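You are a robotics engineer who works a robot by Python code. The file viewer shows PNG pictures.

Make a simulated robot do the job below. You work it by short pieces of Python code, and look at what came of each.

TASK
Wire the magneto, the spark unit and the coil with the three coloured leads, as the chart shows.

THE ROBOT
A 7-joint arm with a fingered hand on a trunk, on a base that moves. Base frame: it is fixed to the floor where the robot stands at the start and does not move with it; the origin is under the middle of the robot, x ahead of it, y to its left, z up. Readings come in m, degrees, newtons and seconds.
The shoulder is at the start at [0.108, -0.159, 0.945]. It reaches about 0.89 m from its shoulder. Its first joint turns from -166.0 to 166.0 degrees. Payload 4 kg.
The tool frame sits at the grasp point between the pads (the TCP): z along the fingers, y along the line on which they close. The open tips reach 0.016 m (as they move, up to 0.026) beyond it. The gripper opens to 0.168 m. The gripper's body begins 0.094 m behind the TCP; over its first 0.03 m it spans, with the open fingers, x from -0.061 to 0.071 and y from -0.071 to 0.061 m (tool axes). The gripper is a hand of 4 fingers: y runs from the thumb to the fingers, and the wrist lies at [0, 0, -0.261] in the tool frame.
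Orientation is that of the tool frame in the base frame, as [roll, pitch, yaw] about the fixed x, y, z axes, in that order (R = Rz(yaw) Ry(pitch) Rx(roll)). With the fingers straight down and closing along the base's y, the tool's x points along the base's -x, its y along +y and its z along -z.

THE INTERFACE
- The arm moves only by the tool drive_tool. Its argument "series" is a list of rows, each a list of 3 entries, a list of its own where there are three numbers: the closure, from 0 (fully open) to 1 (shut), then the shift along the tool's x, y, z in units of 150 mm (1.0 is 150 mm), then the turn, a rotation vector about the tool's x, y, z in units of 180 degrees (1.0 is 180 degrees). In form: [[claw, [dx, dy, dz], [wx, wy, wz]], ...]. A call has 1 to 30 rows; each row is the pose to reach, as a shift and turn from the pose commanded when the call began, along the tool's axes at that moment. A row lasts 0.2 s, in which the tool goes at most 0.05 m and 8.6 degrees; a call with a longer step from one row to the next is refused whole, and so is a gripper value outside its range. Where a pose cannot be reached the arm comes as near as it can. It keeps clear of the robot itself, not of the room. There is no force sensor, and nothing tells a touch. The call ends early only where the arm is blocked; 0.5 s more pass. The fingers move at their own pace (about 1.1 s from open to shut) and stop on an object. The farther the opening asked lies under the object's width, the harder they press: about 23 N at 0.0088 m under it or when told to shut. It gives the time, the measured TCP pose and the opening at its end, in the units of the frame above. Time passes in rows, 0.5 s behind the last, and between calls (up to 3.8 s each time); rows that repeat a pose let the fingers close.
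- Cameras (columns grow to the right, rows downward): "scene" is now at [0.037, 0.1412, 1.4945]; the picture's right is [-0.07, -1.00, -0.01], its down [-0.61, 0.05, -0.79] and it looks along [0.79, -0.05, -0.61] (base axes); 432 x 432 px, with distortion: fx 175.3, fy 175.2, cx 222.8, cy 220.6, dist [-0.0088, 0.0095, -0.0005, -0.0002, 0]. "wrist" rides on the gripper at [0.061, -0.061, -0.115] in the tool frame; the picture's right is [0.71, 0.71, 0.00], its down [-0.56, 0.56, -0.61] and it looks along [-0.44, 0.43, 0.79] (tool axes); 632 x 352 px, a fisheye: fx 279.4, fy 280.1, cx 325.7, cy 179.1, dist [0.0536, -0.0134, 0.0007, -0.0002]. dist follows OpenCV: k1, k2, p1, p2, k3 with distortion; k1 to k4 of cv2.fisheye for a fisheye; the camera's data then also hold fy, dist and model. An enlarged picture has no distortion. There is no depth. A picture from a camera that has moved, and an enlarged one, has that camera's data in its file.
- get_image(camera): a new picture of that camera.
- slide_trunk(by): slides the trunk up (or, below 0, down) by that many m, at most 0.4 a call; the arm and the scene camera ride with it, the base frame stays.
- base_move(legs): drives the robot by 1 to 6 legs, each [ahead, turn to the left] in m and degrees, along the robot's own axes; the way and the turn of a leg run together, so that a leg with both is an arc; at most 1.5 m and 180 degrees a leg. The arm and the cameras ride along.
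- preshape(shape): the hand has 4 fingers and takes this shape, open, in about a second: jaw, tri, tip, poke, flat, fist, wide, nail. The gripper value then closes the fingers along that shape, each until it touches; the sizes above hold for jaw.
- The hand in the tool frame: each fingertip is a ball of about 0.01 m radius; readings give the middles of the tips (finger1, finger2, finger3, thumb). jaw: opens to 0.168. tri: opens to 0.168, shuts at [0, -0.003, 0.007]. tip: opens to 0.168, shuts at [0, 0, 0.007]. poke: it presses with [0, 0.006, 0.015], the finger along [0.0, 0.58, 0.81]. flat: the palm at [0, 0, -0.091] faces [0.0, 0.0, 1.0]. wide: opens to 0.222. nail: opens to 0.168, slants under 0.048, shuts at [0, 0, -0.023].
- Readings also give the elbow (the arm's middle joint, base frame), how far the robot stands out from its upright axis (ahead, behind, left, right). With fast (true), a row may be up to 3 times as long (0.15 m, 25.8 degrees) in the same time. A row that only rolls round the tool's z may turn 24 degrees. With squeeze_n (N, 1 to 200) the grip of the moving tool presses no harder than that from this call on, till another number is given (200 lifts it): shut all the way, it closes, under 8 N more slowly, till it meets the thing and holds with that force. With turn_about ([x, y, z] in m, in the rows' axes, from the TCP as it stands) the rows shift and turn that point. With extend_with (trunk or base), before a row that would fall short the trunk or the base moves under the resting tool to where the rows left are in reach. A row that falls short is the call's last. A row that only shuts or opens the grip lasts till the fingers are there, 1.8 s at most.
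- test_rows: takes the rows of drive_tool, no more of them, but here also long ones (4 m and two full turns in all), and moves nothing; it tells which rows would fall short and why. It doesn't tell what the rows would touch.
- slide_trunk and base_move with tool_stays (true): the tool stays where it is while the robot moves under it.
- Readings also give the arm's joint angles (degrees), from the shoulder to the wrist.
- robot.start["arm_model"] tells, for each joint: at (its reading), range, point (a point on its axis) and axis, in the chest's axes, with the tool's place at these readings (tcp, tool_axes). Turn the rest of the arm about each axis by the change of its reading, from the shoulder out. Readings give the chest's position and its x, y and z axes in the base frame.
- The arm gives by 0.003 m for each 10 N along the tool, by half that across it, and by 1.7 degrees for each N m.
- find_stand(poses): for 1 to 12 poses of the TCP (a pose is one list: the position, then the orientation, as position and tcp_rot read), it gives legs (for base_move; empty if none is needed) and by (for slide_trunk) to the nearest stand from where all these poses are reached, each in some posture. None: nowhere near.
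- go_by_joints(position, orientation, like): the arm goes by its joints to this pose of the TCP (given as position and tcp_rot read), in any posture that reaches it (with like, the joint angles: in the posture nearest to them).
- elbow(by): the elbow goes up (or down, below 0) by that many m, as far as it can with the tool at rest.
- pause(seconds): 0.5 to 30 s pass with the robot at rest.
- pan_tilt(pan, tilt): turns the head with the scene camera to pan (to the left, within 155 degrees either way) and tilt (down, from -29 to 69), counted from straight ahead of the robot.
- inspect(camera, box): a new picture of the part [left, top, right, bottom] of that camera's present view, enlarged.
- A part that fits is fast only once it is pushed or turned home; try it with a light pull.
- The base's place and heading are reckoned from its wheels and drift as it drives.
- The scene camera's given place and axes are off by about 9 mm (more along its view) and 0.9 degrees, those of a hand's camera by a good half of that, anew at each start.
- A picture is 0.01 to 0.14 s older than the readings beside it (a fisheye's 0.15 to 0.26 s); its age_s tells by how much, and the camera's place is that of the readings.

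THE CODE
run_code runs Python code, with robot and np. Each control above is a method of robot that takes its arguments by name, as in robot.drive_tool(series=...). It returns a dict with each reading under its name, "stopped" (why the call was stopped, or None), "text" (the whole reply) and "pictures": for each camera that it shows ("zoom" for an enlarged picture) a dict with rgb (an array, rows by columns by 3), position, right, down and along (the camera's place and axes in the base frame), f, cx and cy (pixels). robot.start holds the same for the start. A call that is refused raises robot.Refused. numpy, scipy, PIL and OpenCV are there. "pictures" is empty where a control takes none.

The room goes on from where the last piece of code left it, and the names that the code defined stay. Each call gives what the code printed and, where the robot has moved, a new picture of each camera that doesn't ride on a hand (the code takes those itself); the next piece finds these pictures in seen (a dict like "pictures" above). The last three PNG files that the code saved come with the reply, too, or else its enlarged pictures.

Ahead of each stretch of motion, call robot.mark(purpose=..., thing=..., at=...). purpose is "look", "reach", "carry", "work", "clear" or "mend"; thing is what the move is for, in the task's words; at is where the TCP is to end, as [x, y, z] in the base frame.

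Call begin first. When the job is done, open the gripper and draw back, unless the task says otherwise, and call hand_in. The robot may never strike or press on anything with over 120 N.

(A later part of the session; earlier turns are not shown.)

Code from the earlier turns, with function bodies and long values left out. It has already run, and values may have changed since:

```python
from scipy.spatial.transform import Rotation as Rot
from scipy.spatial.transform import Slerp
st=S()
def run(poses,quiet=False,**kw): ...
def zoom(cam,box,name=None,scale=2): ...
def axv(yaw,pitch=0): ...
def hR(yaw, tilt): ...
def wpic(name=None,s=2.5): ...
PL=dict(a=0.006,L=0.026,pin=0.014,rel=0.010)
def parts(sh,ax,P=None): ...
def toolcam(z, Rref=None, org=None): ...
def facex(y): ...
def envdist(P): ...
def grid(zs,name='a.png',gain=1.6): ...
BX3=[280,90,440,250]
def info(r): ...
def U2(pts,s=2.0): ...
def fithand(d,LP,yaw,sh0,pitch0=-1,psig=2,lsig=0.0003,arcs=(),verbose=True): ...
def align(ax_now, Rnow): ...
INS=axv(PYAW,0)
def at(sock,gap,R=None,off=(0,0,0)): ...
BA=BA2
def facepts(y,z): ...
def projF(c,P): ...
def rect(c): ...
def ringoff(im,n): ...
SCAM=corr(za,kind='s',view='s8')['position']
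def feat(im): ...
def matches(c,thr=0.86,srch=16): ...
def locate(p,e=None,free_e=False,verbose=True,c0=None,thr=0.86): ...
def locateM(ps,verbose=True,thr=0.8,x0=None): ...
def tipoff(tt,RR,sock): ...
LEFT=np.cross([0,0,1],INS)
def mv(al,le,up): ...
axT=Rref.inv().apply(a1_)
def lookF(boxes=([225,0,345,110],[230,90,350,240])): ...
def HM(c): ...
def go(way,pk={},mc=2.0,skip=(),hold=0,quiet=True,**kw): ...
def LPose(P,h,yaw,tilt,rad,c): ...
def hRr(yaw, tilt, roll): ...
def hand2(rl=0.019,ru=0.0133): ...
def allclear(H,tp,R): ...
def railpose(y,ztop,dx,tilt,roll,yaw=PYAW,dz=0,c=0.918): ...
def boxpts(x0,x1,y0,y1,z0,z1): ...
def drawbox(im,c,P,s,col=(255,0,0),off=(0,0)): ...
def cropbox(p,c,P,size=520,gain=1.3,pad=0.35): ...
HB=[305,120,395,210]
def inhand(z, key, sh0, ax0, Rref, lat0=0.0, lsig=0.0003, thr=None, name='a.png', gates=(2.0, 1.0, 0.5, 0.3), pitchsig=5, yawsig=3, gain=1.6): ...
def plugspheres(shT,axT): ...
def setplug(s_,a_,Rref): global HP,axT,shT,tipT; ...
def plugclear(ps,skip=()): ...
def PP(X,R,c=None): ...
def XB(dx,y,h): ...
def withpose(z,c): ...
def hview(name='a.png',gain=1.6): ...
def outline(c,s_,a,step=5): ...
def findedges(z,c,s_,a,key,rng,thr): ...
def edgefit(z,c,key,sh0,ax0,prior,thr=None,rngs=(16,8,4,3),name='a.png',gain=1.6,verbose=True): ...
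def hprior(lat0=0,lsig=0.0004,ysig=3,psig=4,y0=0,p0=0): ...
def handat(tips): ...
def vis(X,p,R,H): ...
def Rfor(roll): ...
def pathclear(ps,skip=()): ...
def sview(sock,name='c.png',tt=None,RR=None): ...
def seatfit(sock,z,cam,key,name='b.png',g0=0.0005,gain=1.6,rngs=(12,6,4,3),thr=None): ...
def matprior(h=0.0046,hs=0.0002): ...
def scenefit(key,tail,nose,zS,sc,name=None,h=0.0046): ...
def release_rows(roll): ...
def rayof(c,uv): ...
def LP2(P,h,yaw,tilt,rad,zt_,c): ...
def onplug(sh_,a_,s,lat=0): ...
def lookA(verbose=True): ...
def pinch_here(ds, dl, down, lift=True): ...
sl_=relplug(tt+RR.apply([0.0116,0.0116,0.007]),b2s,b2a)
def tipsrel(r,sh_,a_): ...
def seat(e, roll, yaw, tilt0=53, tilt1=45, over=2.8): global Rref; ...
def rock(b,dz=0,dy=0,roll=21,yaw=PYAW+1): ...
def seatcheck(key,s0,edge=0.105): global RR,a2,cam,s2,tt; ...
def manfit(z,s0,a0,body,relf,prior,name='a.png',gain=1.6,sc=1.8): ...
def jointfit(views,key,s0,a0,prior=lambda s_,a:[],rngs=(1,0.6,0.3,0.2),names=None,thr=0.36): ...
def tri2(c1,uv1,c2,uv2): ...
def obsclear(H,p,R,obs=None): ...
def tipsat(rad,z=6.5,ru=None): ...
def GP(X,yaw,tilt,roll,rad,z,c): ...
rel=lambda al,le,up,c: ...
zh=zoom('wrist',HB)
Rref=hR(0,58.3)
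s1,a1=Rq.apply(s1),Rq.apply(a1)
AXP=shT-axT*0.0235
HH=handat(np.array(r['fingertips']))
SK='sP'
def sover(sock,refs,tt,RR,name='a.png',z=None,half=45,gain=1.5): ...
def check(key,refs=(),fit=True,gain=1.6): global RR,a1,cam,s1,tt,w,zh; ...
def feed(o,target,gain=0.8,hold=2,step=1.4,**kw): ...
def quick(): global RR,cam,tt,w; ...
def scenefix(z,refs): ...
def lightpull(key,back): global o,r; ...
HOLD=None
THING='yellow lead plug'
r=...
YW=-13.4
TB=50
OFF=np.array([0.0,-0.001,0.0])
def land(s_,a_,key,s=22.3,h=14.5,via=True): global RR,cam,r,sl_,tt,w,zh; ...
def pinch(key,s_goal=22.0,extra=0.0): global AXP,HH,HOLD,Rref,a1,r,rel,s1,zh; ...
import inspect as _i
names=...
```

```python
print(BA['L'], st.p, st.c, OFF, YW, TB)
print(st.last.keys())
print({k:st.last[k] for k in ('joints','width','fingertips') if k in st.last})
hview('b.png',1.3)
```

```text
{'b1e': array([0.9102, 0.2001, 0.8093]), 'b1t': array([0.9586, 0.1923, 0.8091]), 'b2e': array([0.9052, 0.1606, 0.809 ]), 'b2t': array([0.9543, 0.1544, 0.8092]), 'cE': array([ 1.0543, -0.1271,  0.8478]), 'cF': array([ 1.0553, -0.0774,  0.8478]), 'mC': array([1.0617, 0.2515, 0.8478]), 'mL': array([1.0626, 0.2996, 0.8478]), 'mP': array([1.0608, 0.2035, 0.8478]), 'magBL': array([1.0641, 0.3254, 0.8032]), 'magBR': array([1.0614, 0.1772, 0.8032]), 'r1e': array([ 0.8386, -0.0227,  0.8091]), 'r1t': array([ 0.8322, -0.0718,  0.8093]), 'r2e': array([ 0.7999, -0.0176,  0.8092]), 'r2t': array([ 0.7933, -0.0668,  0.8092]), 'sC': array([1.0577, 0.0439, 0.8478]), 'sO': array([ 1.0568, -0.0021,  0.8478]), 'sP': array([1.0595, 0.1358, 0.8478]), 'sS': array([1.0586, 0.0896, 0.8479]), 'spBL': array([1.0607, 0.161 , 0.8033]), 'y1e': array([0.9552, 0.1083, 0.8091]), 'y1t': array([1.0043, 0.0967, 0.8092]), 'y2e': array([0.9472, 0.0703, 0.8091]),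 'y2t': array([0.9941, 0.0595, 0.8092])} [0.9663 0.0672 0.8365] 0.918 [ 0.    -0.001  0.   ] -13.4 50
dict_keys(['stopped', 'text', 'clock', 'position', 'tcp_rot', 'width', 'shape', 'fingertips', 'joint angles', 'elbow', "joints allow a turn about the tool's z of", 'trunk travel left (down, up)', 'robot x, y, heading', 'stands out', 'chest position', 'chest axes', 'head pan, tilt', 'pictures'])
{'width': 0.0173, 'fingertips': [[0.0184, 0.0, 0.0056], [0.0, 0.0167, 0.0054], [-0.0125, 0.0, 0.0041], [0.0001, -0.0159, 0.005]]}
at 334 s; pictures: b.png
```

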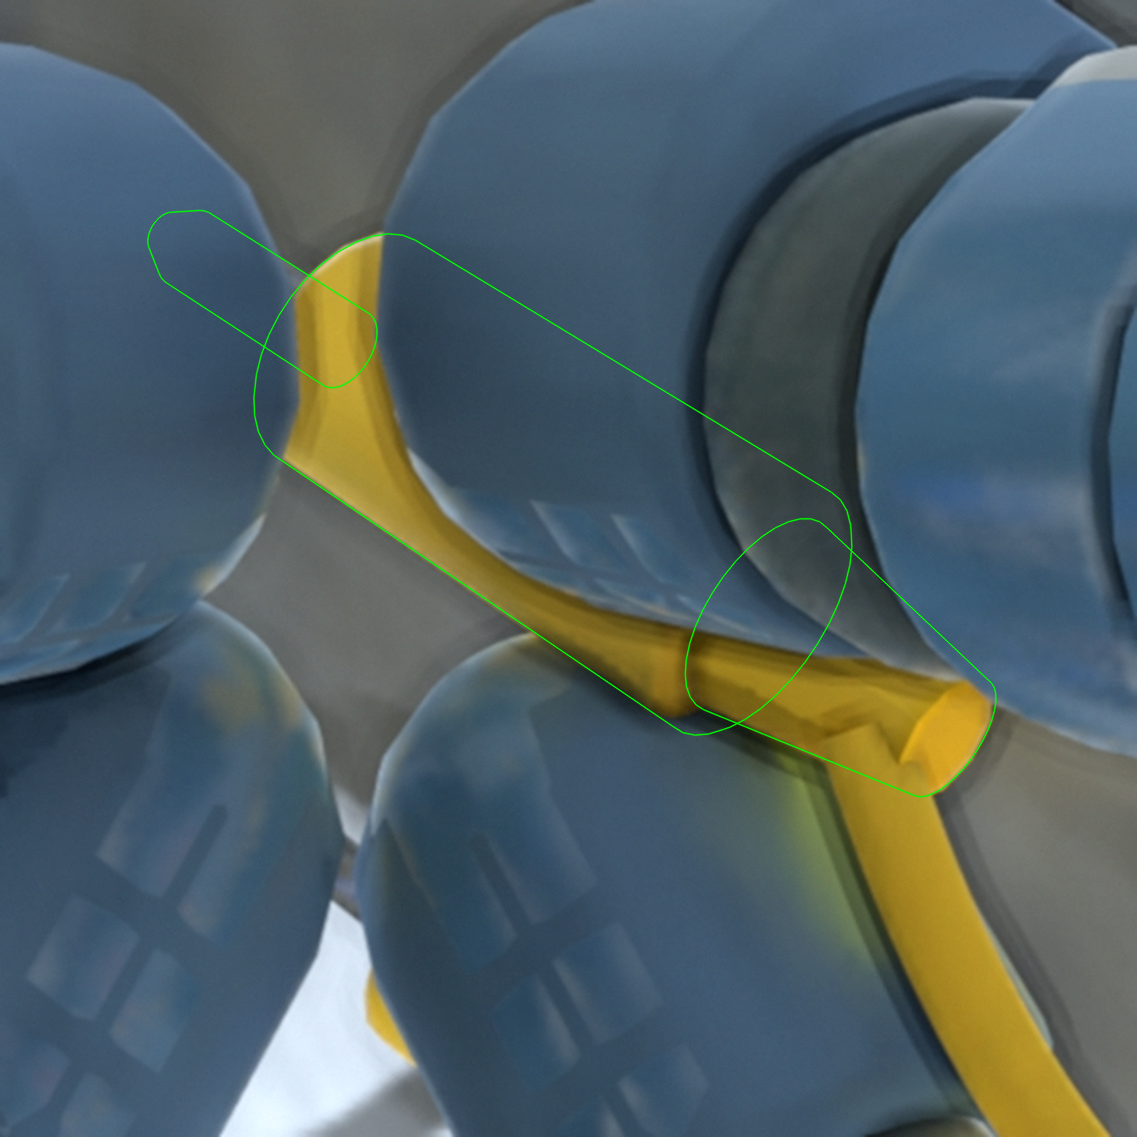

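```python
def seated(k): return (BA['L'][k].copy(),INS.copy())
for sock,nb in (('cF',['sO']),('sO',['cF']),('sC',['sO','sP']),('mC',['mP'])):
    for roll in (15,0,-15,-25,-35):
        R=Rfor(roll); p=at(sock,-0.0134,R)
        print(sock,roll,allclear(HH,p,R),obsclear(HH,p,R,{k:seated(k) for k in nb}),'vis',vis(BA['L'][sock],at(sock,0.002,R),R,HH))
print(SCAM)
z=zoom('scene',[250,205,290,245],'a.png',2.6)
w=wpic('b.png',2)
```

```text
cF 15 {'sp': np.float64(11.2), 'coilbox': np.float64(-4.6), 'coil': np.float64(3.9)} {'sO': 36.2} vis -9.1
cF 0 {'coilbox': np.float64(-4.6), 'coil': np.float64(5.1)} {'sO': 39.6} vis -3.2
cF -15 {'coilbox': np.float64(-4.6), 'coil': np.float64(7.9)} {'sO': 45.0} vis 2.7
cF -25 {'coilbox': np.float64(-4.6), 'coil': np.float64(7.7)} {'sO': 49.0} vis 6.5
cF -35 {'coilbox': np.float64(-4.6), 'coil': np.float64(7.8)} {'sO': 52.2} vis 10.1
sO 15 {'sp': np.float64(-4.6), 'blue': np.float64(11.5)} {'cF': 41.9} vis -7.4
sO 0 {'sp': np.float64(-4.6), 'coilbox': np.float64(18.4), 'blue': np.float64(12.0)} {'cF': 35.9} vis -5.8
sO -15 {'sp': np.float64(-4.6), 'coilbox': np.float64(7.1), 'blue': np.float64(17.7), 'coil': np.float64(16.8)} {'cF': 32.4} vis 0.5
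sO -25 {'sp': np.float64(-4.6), 'coilbox': np.float64(4.1), 'coil': np.float64(12.6)} {'cF': 30.9} vis 4.5
sO -35 {'sp': np.float64(-4.6), 'coilbox': np.float64(2.6), 'coil': np.float64(15.7)} {'cF': 19.6} vis 8.2
sC 15 {'sp': np.float64(-4.6), 'blue': np.float64(4.9)} {'sO': 16.2, 'sP': 51.1} vis -9.4
sC 0 {'sp': np.float64(-4.6), 'blue': np.float64(5.8)} {'sO': 10.8, 'sP': 54.7} vis -7.3
sC -15 {'sp': np.float64(-4.6), 'blue': np.float64(8.6)} {'sO': 7.3, 'sP': 60.3} vis -0.9
sC -25 {'sp': np.float64(-4.6), 'blue': np.float64(8.4)} {'sO': 6.9, 'sP': 64.5} vis 3.2
sC -35 {'sp': np.float64(-4.6), 'coilbox': np.float64(17.6), 'blue': np.float64(8.6)} {'sO': 6.5, 'sP': 68.2} vis 7.0
mC 15 {'mag': np.float64(-4.6), 'stator': np.float64(8.5)} {'mP': 18.0} vis -35.3
mC 0 {'mag': np.float64(-4.6), 'stator': np.float64(9.5)} {'mP': 12.5} vis -6.9
mC -15 {'mag': np.float64(-4.6), 'stator': np.float64(12.2)} {'mP': 9.1} vis -8.0
mC -25 {'mag': np.float64(-4.6), 'stator': np.float64(11.9)} {'mP': 8.7} vis -3.8
mC -35 {'mag': np.float64(-4.6), 'sp': np.float64(16.5), 'stator': np.float64(12.1)} {'mP': 7.5} vis 0.3
[0.4142 0.4359 1.4744]
at 334 s; pictures: a.png, b.png
```

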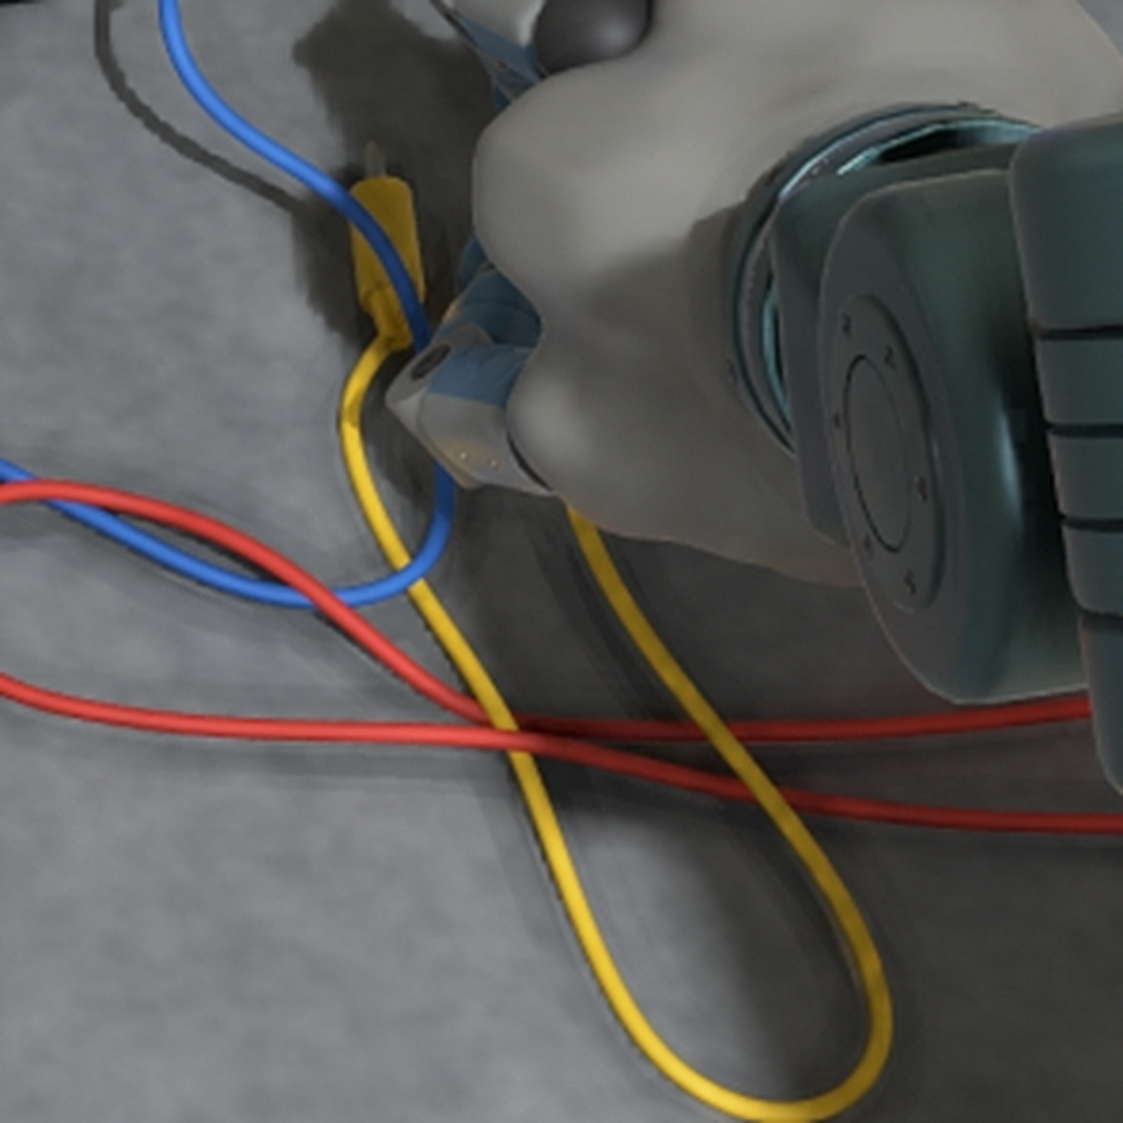

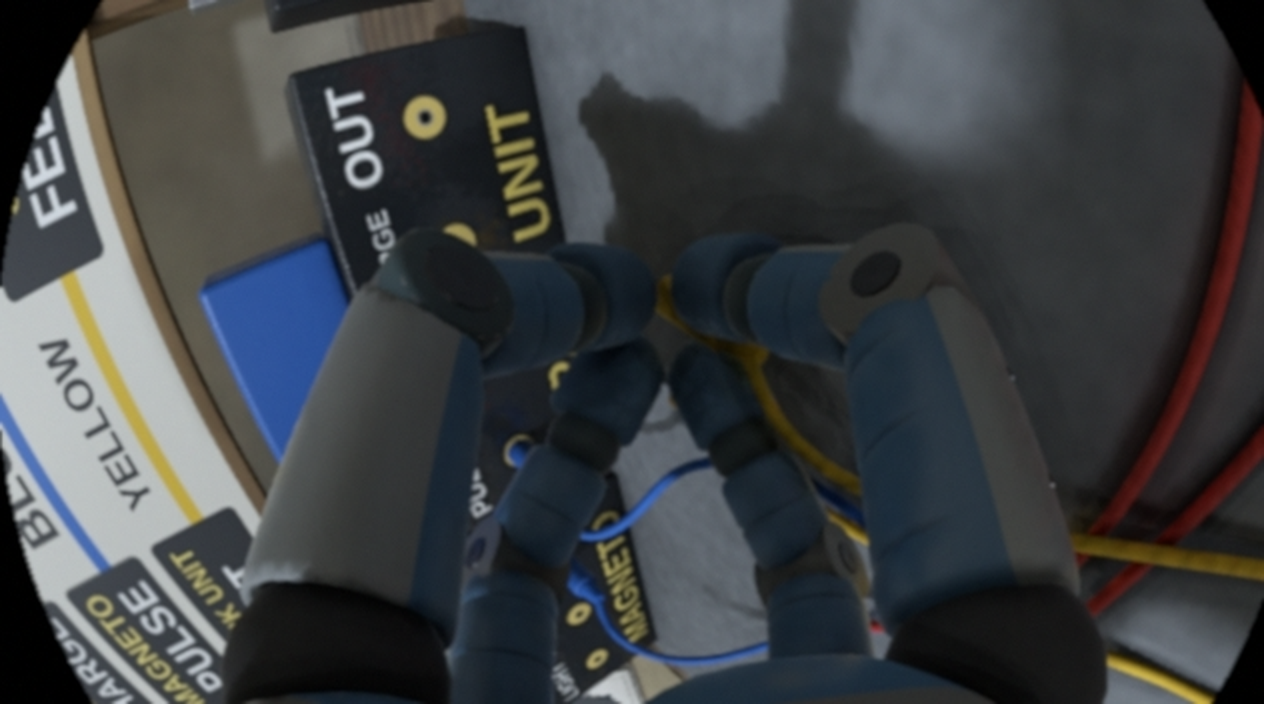

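```python
import linecache
ks=[k for k in linecache.cache if k.startswith('code')]
ks.sort(key=lambda k:int(k[4:])); print(ks[-1],len(ks))
T_=np.array(st.last['fingertips']); print((Rref.apply(T_)*1e3).round(1), s1*1e3)
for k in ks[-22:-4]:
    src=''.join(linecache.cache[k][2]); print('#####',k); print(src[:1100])
```

```text
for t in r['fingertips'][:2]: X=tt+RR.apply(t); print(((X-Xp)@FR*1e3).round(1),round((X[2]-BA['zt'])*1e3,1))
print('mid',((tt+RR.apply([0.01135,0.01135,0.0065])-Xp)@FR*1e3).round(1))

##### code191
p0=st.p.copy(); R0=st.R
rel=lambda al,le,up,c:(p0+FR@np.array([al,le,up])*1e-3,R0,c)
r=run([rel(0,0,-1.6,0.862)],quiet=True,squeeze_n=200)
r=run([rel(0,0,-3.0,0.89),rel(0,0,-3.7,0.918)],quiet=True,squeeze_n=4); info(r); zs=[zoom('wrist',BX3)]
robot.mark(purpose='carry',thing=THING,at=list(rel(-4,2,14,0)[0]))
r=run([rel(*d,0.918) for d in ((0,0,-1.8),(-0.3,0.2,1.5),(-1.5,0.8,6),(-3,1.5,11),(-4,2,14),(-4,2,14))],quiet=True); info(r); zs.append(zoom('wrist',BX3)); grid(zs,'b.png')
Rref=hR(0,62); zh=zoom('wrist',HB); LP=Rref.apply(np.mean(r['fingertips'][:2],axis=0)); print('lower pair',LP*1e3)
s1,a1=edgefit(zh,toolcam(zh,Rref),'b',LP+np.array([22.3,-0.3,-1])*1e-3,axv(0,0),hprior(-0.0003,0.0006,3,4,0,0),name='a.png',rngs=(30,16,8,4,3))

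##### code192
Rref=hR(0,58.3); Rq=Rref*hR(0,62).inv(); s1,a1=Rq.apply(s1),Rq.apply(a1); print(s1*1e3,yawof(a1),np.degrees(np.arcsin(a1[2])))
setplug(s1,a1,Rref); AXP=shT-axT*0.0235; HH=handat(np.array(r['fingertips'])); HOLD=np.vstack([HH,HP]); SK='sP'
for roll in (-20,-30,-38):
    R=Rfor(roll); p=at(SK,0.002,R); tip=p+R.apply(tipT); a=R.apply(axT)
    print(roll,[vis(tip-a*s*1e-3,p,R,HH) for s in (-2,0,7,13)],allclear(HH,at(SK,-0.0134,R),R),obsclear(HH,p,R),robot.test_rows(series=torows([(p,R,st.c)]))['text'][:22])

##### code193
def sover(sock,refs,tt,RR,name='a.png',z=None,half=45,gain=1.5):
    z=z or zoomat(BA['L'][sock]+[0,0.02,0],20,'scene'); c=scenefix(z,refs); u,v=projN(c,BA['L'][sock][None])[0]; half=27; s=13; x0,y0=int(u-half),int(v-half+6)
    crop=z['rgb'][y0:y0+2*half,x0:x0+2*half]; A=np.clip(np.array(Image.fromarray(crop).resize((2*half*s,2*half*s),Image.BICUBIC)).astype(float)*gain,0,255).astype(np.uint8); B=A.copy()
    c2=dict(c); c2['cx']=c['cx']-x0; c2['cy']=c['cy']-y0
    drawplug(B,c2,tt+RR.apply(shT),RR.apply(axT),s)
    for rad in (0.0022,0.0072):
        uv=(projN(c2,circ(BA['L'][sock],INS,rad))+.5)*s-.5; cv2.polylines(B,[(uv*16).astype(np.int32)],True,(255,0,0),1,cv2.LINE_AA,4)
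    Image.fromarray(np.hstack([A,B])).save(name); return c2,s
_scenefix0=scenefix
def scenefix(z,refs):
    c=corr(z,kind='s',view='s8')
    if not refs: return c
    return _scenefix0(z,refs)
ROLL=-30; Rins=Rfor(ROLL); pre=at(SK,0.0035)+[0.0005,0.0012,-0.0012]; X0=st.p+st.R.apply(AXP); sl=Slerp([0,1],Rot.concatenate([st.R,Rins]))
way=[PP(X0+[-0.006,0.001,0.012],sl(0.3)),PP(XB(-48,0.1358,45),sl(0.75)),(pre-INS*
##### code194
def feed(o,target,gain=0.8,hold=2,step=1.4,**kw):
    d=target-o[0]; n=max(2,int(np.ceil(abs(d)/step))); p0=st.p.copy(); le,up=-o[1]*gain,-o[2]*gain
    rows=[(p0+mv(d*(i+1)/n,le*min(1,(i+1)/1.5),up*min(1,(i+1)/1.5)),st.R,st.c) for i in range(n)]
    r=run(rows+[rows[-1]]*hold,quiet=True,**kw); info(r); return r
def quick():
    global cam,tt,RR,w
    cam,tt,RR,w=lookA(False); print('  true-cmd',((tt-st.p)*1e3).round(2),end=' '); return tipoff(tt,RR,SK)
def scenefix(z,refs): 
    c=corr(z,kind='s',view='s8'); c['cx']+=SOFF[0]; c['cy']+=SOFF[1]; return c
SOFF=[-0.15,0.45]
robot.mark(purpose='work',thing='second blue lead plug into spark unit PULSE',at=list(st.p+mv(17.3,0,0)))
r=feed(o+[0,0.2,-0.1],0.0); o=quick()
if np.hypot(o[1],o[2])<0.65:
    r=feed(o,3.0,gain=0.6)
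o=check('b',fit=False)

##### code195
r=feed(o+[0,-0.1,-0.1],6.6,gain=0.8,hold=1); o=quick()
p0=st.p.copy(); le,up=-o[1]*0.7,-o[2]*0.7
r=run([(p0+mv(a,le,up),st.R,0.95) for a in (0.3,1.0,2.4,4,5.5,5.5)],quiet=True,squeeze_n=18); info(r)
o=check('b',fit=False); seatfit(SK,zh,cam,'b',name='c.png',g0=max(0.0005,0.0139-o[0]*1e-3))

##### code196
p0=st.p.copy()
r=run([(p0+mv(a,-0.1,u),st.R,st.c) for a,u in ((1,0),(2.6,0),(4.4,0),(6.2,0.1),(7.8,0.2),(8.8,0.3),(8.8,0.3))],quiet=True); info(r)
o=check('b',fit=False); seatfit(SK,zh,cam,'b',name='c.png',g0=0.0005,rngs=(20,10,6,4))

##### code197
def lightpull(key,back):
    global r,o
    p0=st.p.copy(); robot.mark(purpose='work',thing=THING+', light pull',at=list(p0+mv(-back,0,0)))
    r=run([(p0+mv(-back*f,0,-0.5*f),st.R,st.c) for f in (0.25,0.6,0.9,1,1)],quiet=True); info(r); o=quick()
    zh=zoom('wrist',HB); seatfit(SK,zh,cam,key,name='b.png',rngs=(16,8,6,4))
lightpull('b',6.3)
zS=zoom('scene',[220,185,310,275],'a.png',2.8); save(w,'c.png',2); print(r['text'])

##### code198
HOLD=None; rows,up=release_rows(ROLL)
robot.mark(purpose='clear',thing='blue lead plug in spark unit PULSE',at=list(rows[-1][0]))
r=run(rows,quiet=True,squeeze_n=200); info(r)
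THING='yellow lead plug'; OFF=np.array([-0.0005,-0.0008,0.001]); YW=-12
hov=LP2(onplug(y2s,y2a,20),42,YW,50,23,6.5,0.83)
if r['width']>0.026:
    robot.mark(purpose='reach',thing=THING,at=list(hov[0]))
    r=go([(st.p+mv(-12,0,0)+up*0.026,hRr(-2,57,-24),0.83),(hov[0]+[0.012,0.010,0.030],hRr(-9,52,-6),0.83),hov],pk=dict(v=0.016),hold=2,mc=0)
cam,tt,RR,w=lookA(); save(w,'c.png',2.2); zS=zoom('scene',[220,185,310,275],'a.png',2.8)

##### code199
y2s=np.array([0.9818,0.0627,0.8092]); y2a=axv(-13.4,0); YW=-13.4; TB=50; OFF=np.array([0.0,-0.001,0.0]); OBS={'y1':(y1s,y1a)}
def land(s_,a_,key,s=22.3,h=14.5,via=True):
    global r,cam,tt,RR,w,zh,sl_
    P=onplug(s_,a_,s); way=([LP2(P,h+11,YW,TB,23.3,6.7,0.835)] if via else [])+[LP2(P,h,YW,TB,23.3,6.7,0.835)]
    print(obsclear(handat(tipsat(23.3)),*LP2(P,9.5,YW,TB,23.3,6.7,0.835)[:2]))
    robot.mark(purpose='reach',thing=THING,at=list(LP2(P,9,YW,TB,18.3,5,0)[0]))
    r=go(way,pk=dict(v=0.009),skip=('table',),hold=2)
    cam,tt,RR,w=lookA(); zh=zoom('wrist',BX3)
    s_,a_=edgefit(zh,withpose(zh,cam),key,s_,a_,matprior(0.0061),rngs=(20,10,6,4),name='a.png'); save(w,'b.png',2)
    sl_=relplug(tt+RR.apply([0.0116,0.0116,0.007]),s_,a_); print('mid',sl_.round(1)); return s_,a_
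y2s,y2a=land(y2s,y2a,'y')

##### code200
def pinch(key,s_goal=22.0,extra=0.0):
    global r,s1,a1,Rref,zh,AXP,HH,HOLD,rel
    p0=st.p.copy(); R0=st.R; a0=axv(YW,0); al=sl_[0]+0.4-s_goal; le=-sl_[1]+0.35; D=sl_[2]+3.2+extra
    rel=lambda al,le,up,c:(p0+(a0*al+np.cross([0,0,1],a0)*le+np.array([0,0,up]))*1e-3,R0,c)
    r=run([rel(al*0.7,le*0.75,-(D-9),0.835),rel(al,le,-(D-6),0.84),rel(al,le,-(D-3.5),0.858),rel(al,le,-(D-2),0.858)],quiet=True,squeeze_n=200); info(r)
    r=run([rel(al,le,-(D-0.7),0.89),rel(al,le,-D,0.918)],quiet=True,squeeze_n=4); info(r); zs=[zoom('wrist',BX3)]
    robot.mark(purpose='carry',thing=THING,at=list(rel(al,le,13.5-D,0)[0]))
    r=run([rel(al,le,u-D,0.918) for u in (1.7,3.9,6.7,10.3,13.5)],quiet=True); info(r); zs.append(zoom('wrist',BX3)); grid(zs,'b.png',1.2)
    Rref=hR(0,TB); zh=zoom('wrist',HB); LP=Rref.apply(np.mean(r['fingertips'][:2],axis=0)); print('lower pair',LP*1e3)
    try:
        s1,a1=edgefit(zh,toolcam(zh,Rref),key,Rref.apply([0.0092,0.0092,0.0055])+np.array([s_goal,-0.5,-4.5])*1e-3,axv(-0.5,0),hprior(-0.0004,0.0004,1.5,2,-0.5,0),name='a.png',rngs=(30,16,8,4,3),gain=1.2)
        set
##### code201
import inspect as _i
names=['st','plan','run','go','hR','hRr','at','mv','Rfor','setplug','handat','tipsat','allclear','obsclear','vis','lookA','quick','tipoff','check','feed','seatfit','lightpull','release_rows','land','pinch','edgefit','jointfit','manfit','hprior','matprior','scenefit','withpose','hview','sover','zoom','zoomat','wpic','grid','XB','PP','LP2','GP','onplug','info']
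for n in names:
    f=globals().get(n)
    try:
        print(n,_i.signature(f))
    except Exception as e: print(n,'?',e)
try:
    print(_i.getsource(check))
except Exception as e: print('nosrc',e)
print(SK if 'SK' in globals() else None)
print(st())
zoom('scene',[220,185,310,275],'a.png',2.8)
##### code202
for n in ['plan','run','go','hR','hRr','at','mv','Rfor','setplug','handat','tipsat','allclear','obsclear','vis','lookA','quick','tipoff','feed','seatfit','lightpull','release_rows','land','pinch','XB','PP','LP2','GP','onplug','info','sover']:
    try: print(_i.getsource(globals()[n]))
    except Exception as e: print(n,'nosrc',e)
at 334 s; pictures: none, as the robot has not moved
```

```python
T_=np.array(st.last['fingertips']); print((Rref.apply(T_)*1e3).round(1), s1*1e3)
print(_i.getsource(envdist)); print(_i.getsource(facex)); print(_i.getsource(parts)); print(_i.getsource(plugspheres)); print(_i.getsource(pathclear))
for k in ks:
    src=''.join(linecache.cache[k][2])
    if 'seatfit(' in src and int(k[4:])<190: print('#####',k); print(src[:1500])
```

```text
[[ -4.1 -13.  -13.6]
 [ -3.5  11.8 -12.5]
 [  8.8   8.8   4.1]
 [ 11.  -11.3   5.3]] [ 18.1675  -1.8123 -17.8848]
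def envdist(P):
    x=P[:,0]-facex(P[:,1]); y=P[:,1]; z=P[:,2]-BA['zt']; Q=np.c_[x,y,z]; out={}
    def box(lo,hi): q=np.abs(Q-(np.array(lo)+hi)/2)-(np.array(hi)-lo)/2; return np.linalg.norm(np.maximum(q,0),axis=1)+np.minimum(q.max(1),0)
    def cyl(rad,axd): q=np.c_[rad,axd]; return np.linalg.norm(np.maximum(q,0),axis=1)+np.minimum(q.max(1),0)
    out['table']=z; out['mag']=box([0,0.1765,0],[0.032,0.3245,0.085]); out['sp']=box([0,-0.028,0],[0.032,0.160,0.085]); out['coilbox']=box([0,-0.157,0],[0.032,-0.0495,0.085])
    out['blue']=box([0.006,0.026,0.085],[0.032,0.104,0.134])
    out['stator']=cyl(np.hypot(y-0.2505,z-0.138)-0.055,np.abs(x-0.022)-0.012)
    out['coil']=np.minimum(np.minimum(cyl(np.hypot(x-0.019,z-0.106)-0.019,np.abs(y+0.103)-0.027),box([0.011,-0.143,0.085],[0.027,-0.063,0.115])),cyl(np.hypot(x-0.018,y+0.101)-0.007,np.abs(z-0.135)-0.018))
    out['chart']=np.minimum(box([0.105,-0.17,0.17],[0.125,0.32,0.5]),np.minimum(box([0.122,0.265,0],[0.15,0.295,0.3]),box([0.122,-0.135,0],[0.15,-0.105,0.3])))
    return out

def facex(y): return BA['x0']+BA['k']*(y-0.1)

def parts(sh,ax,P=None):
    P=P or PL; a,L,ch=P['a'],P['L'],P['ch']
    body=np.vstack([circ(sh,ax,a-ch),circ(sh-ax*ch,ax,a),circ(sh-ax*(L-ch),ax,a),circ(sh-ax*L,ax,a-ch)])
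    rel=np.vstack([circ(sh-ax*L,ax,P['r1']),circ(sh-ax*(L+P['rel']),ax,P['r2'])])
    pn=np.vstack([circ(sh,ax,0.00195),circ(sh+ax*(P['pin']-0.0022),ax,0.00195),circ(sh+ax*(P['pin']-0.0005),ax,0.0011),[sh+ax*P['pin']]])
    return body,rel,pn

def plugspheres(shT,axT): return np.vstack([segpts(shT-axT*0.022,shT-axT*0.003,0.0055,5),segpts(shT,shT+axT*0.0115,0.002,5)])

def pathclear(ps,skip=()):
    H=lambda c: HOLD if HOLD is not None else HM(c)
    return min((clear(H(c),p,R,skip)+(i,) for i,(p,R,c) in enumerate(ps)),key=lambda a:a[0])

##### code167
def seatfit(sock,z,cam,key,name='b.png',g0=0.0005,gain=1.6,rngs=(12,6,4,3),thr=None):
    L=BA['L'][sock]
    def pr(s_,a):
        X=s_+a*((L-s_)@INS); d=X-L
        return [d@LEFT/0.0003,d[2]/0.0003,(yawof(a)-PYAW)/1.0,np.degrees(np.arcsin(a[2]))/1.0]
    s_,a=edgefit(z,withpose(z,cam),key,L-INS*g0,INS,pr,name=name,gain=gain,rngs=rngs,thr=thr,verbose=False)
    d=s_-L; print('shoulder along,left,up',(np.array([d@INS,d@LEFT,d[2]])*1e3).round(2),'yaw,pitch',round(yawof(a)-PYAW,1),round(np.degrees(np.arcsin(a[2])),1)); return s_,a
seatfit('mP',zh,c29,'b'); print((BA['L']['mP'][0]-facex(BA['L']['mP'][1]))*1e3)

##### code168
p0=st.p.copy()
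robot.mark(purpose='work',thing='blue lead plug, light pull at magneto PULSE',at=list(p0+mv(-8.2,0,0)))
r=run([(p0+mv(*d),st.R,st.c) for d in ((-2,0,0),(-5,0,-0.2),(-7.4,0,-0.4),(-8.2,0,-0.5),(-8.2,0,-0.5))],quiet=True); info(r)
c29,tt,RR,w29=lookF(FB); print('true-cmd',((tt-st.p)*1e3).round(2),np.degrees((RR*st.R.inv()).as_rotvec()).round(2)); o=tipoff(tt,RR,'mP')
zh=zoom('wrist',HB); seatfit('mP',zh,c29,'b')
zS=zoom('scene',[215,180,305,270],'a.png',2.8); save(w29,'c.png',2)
at 334 s; pictures: none, as the robot has not moved
```

```python
print(PL)
SK='cF'; ROLL=-22; Rins=Rfor(ROLL); pre=at(SK,0.0035)+[0.0005,0.0012,-0.0012]; X0=st.p+st.R.apply(AXP); sl=Slerp([0,1],Rot.concatenate([st.R,Rins]))
way=[PP(X0+[0.002,-0.022,0.014],sl(0.15)),PP(XB(-68,-0.035,43),sl(0.65)),(pre-INS*0.011+LEFT*0.002,Rins,st.c),(pre,Rins,st.c)]
robot.mark(purpose='carry',thing='yellow lead plug to coil FEED',at=list(pre))
r=go(way,pk=dict(v=0.013),hold=3)
o=check('y'); zS=zoom('scene',[220,185,310,275],'c.png',2.8)
```

```text
{'a': np.float64(0.00588152870550011), 'L': np.float64(0.025646676984291423), 'pin': np.float64(0.013316656813043117), 'rel': np.float64(0.010234463728471128), 'ch': np.float64(0.0002629340857218077), 'r1': np.float64(0.004592880984351045), 'r2': np.float64(0.0027318189267205003)}
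rows 16 clearance (np.float64(2.9), 'coilbox', 15)
338.1 err [-0.5 -1.2 -0.1] rot [-0.2  0.1 -0.2] w 0.0172 h [43.4 53.6 67.8 61.4] [[18.4, 0.0, 5.6], [0.0, 16.7, 5.4], [-12.5, 0.0, 4.1], [0.1, -15.9, 5.0]]
sh [ 18.17  -2.25 -17.71] yaw,pitch [-3.4  2.4] sd [0.24 0.22 0.22 0.36 0.4 ] n 59 rms 0.035 tip [ 31.53  -3.05 -17.15] s23 [ -4.77  -0.87 -18.66]
n 17 rings 1 y -0.139 0.015 shift [-0.99  2.24  1.08] sd [0.4  0.17 0.28] rot [ 0.24  0.11 -0.19] rms 0.81
true-cmd [-1.85  0.39  0.31] [-0.12  0.16 -0.49]
tip along,left,up [-4.85  0.63 -0.91] yaw,pitch err -1.2 0.2
at 338 s; pictures: scene, b.png, a.png, c.png
```

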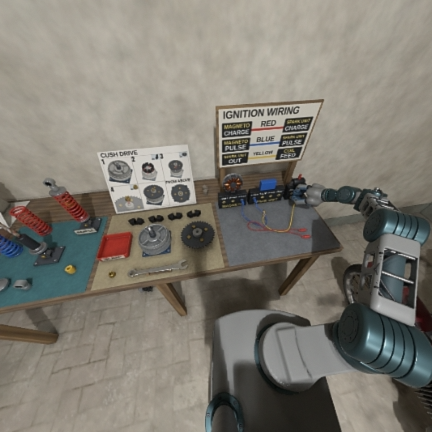

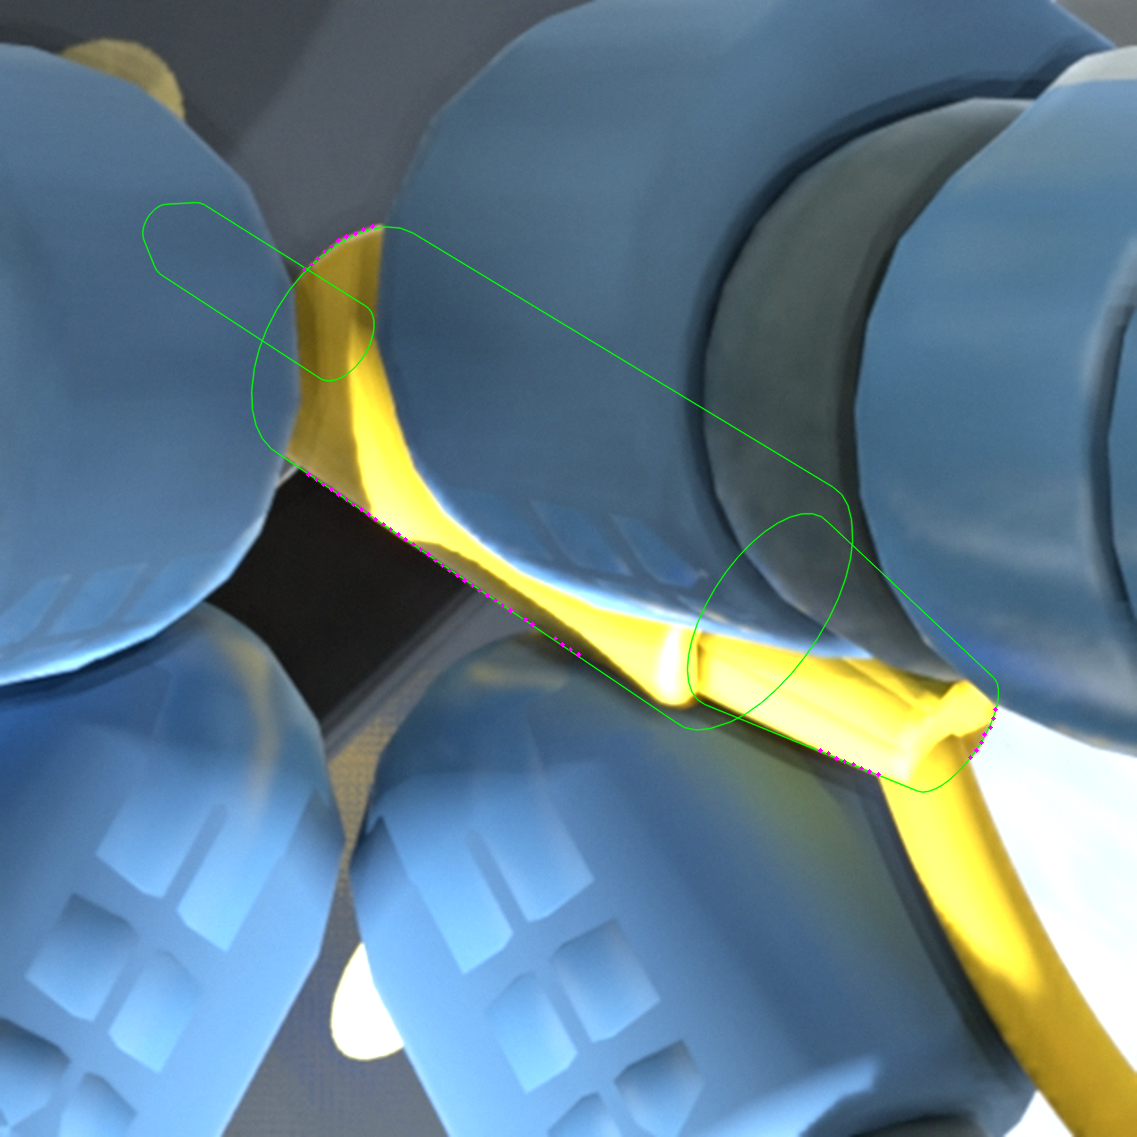

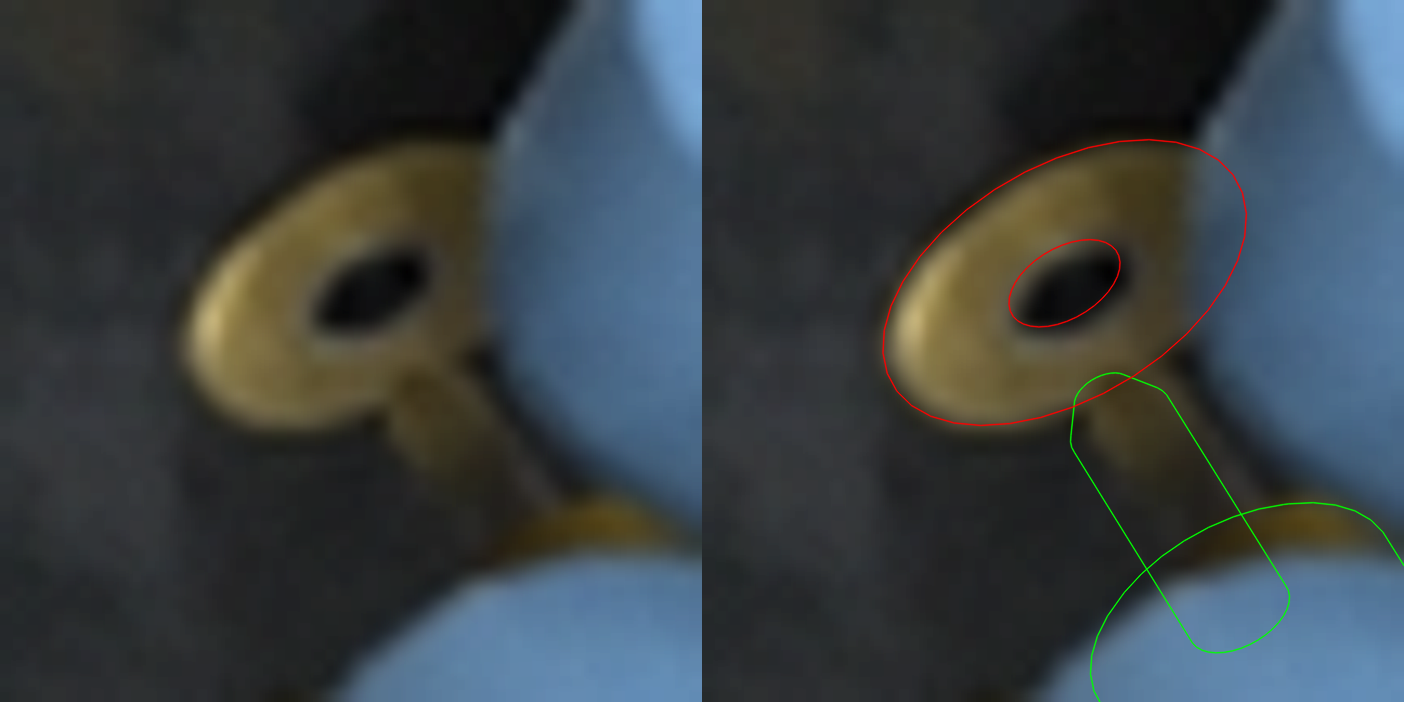

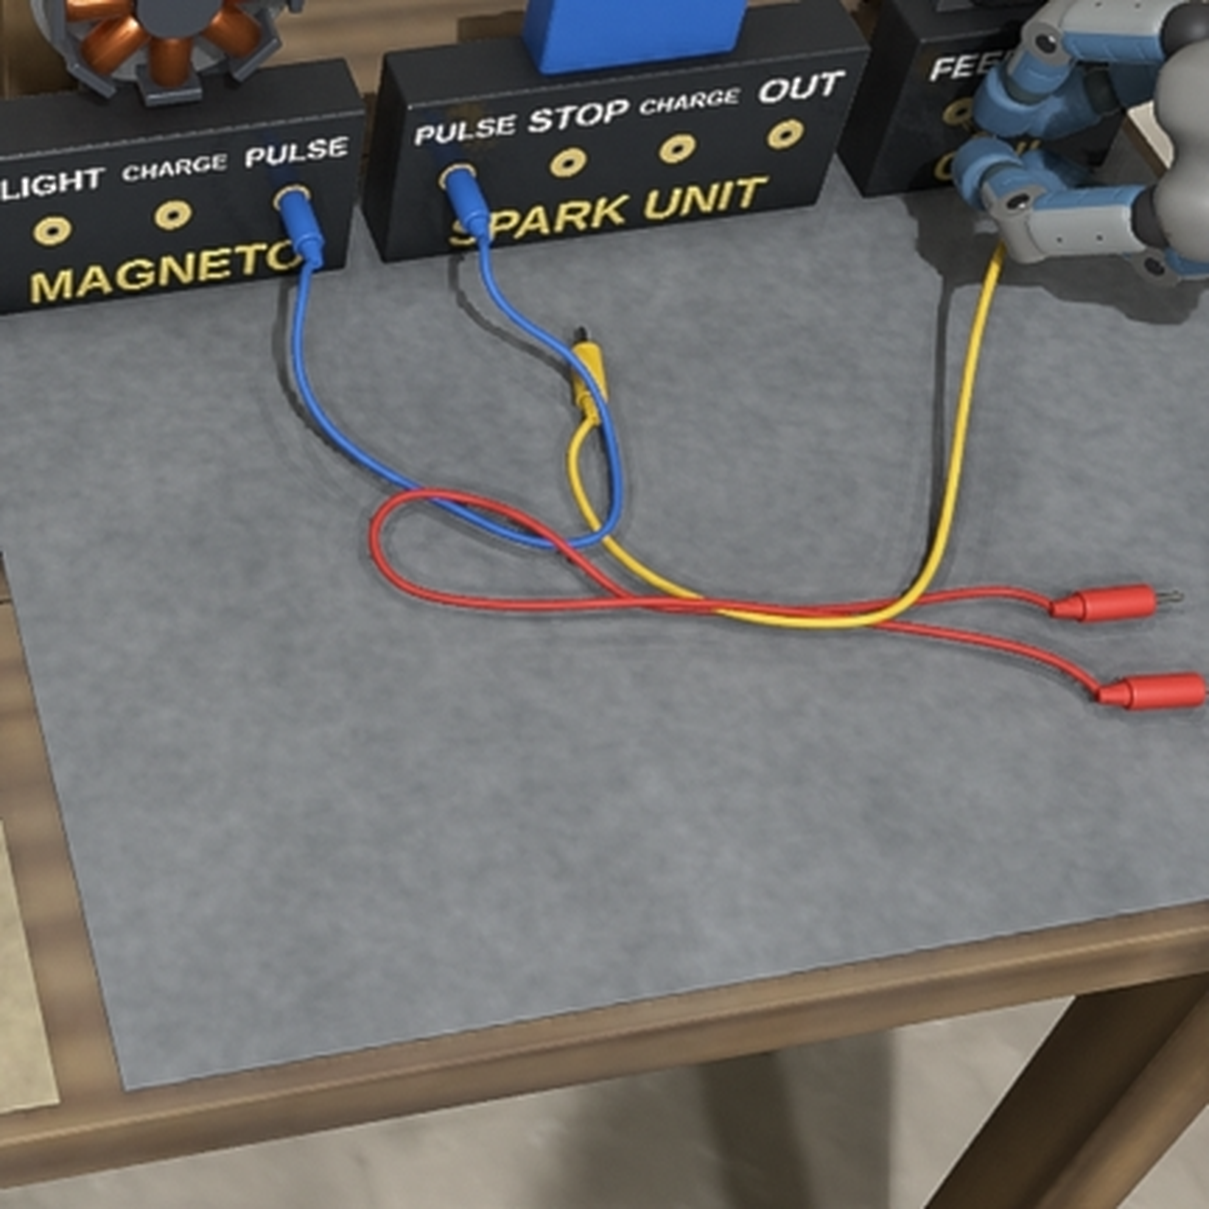

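```python
robot.mark(purpose='work',thing='yellow lead plug into coil FEED',at=list(st.p+mv(18,0,0)))
BIAS=np.array([0,-0.3,0.15])
r=feed(o+BIAS,0.0); o=quick()
if np.hypot(*(o+BIAS)[1:])<0.65:
    r=feed(o+BIAS,3.0,gain=0.6)
o=check('y',fit=False,gain=1.0)
```

```text
339.4 err [ 0.5 -0.8  0.2] rot [-0.2 -0.  -0.3] w 0.0172 h [44.3 54.5 68.8 62.4] [[18.4, 0.0, 5.6], [0.0, 16.7, 5.4], [-12.5, 0.0, 4.1], [0.1, -15.9, 5.0]]
  true-cmd [-0.39  0.63  0.18] tip along,left,up [ 1.47  0.65 -0.4 ] yaw,pitch err -1.2 0.2
340.4 err [-1.  -2.1 -0.6] rot [-0.2  0.1 -0.3] w 0.0143 h [45.3 54.2 68.9 61.5] [[15.0, 0.0, 7.1], [-0.2, 15.3, 5.6], [-14.5, -0.5, 5.3], [-0.4, -16.1, 5.9]]
n 18 rings 1 y -0.139 0.015 shift [-1.15  1.32  0.64] sd [0.38 0.17 0.3 ] rot [ 0.17  0.3  -0.12] rms 0.78
true-cmd [-0.76 -0.1   0.15] [-0.11  0.38 -0.47]
tip along,left,up [ 2.56 -0.3  -0.43] yaw,pitch err -1.2 -0.0
at 340 s; pictures: scene, b.png, a.png
```

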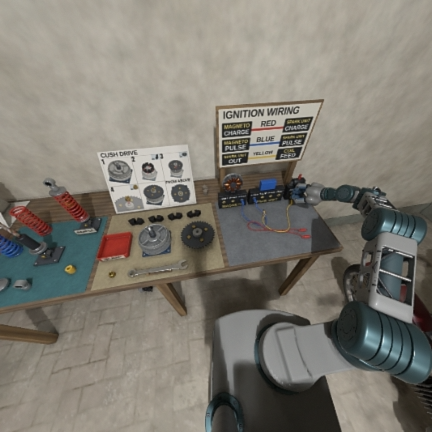

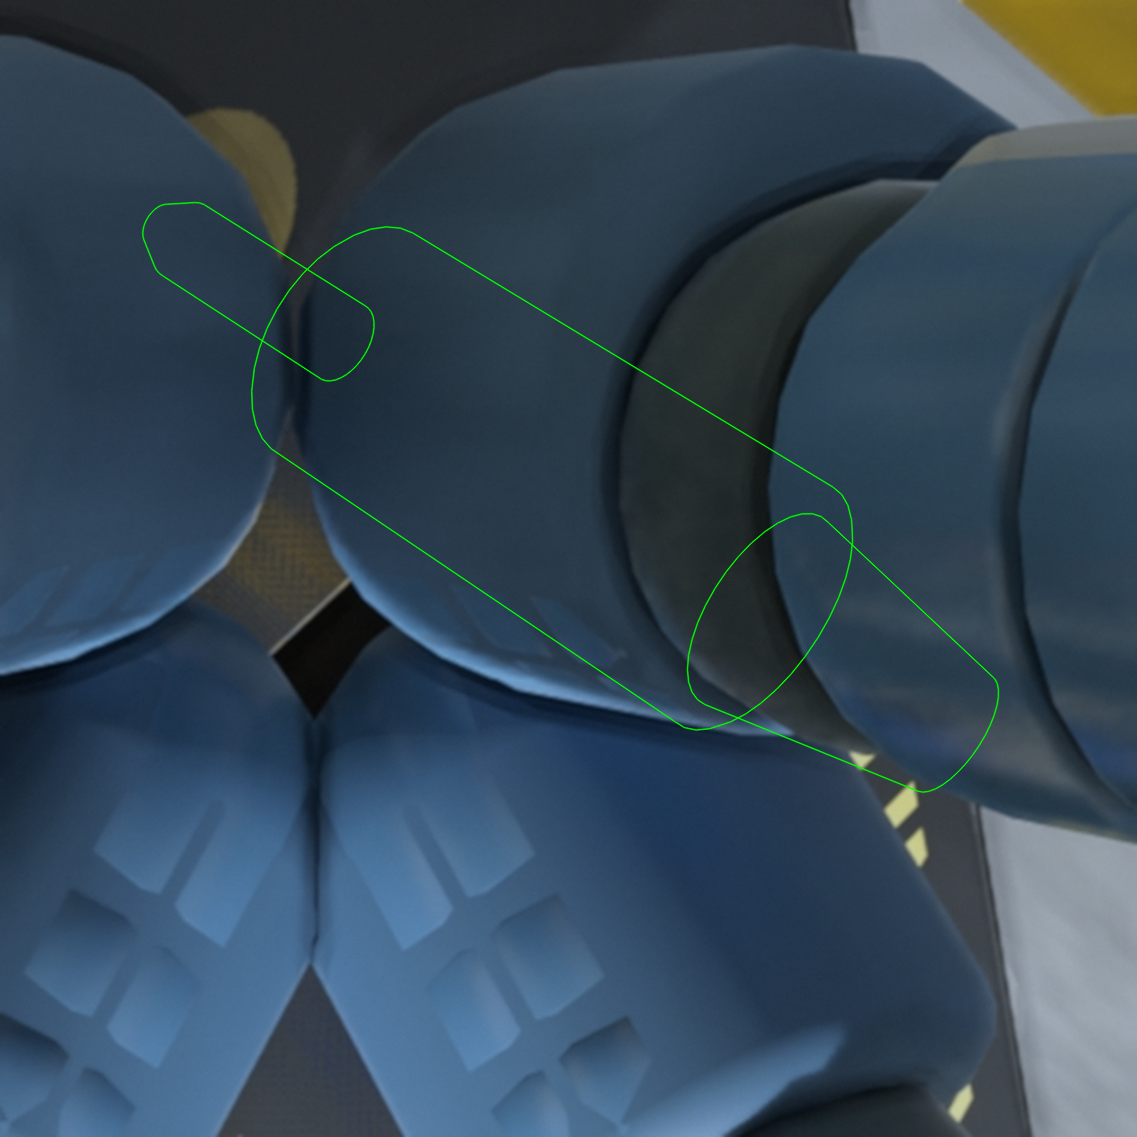

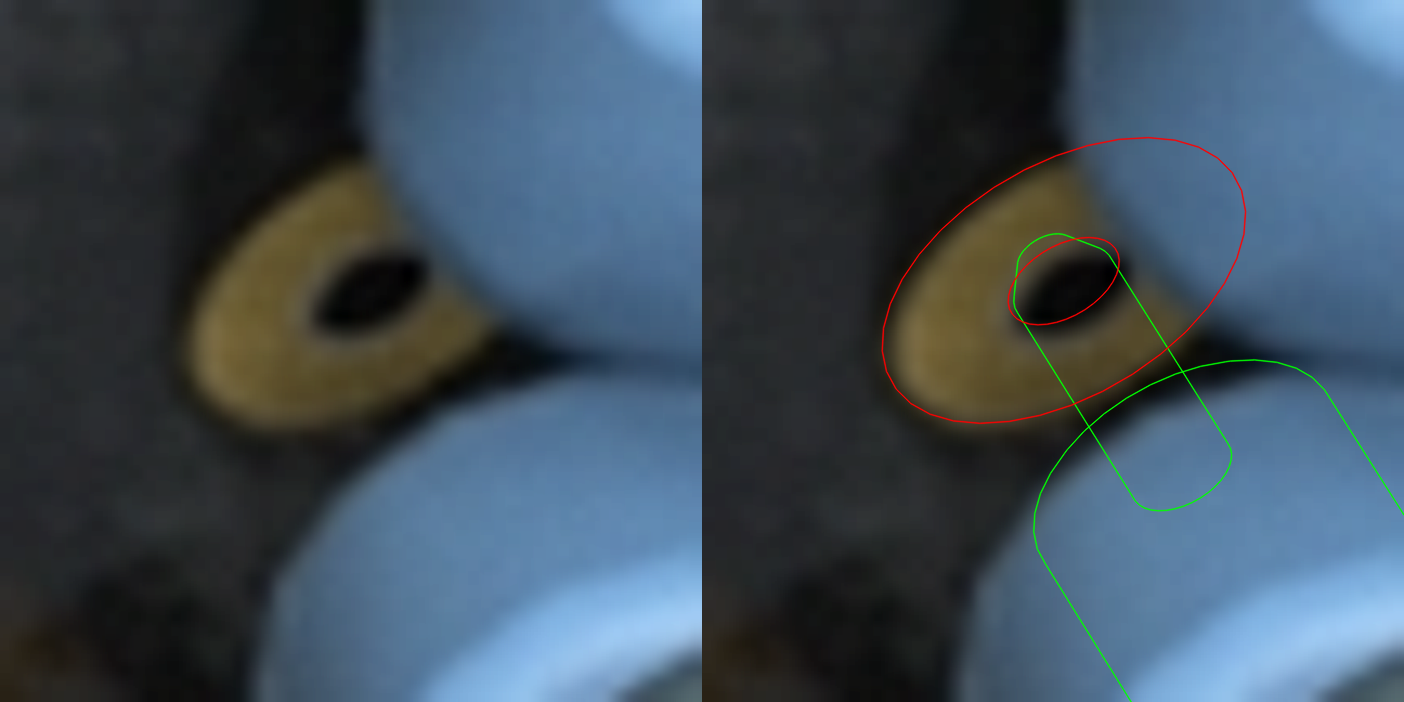

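```python
zS=zoom('scene',[240,185,330,275],'a.png',2.8); w=wpic('b.png',2.2); z=zoom('scene',[280,185,315,220],'c.png',2.6)
```

```text
at 340 s; pictures: a.png, b.png, c.png
```

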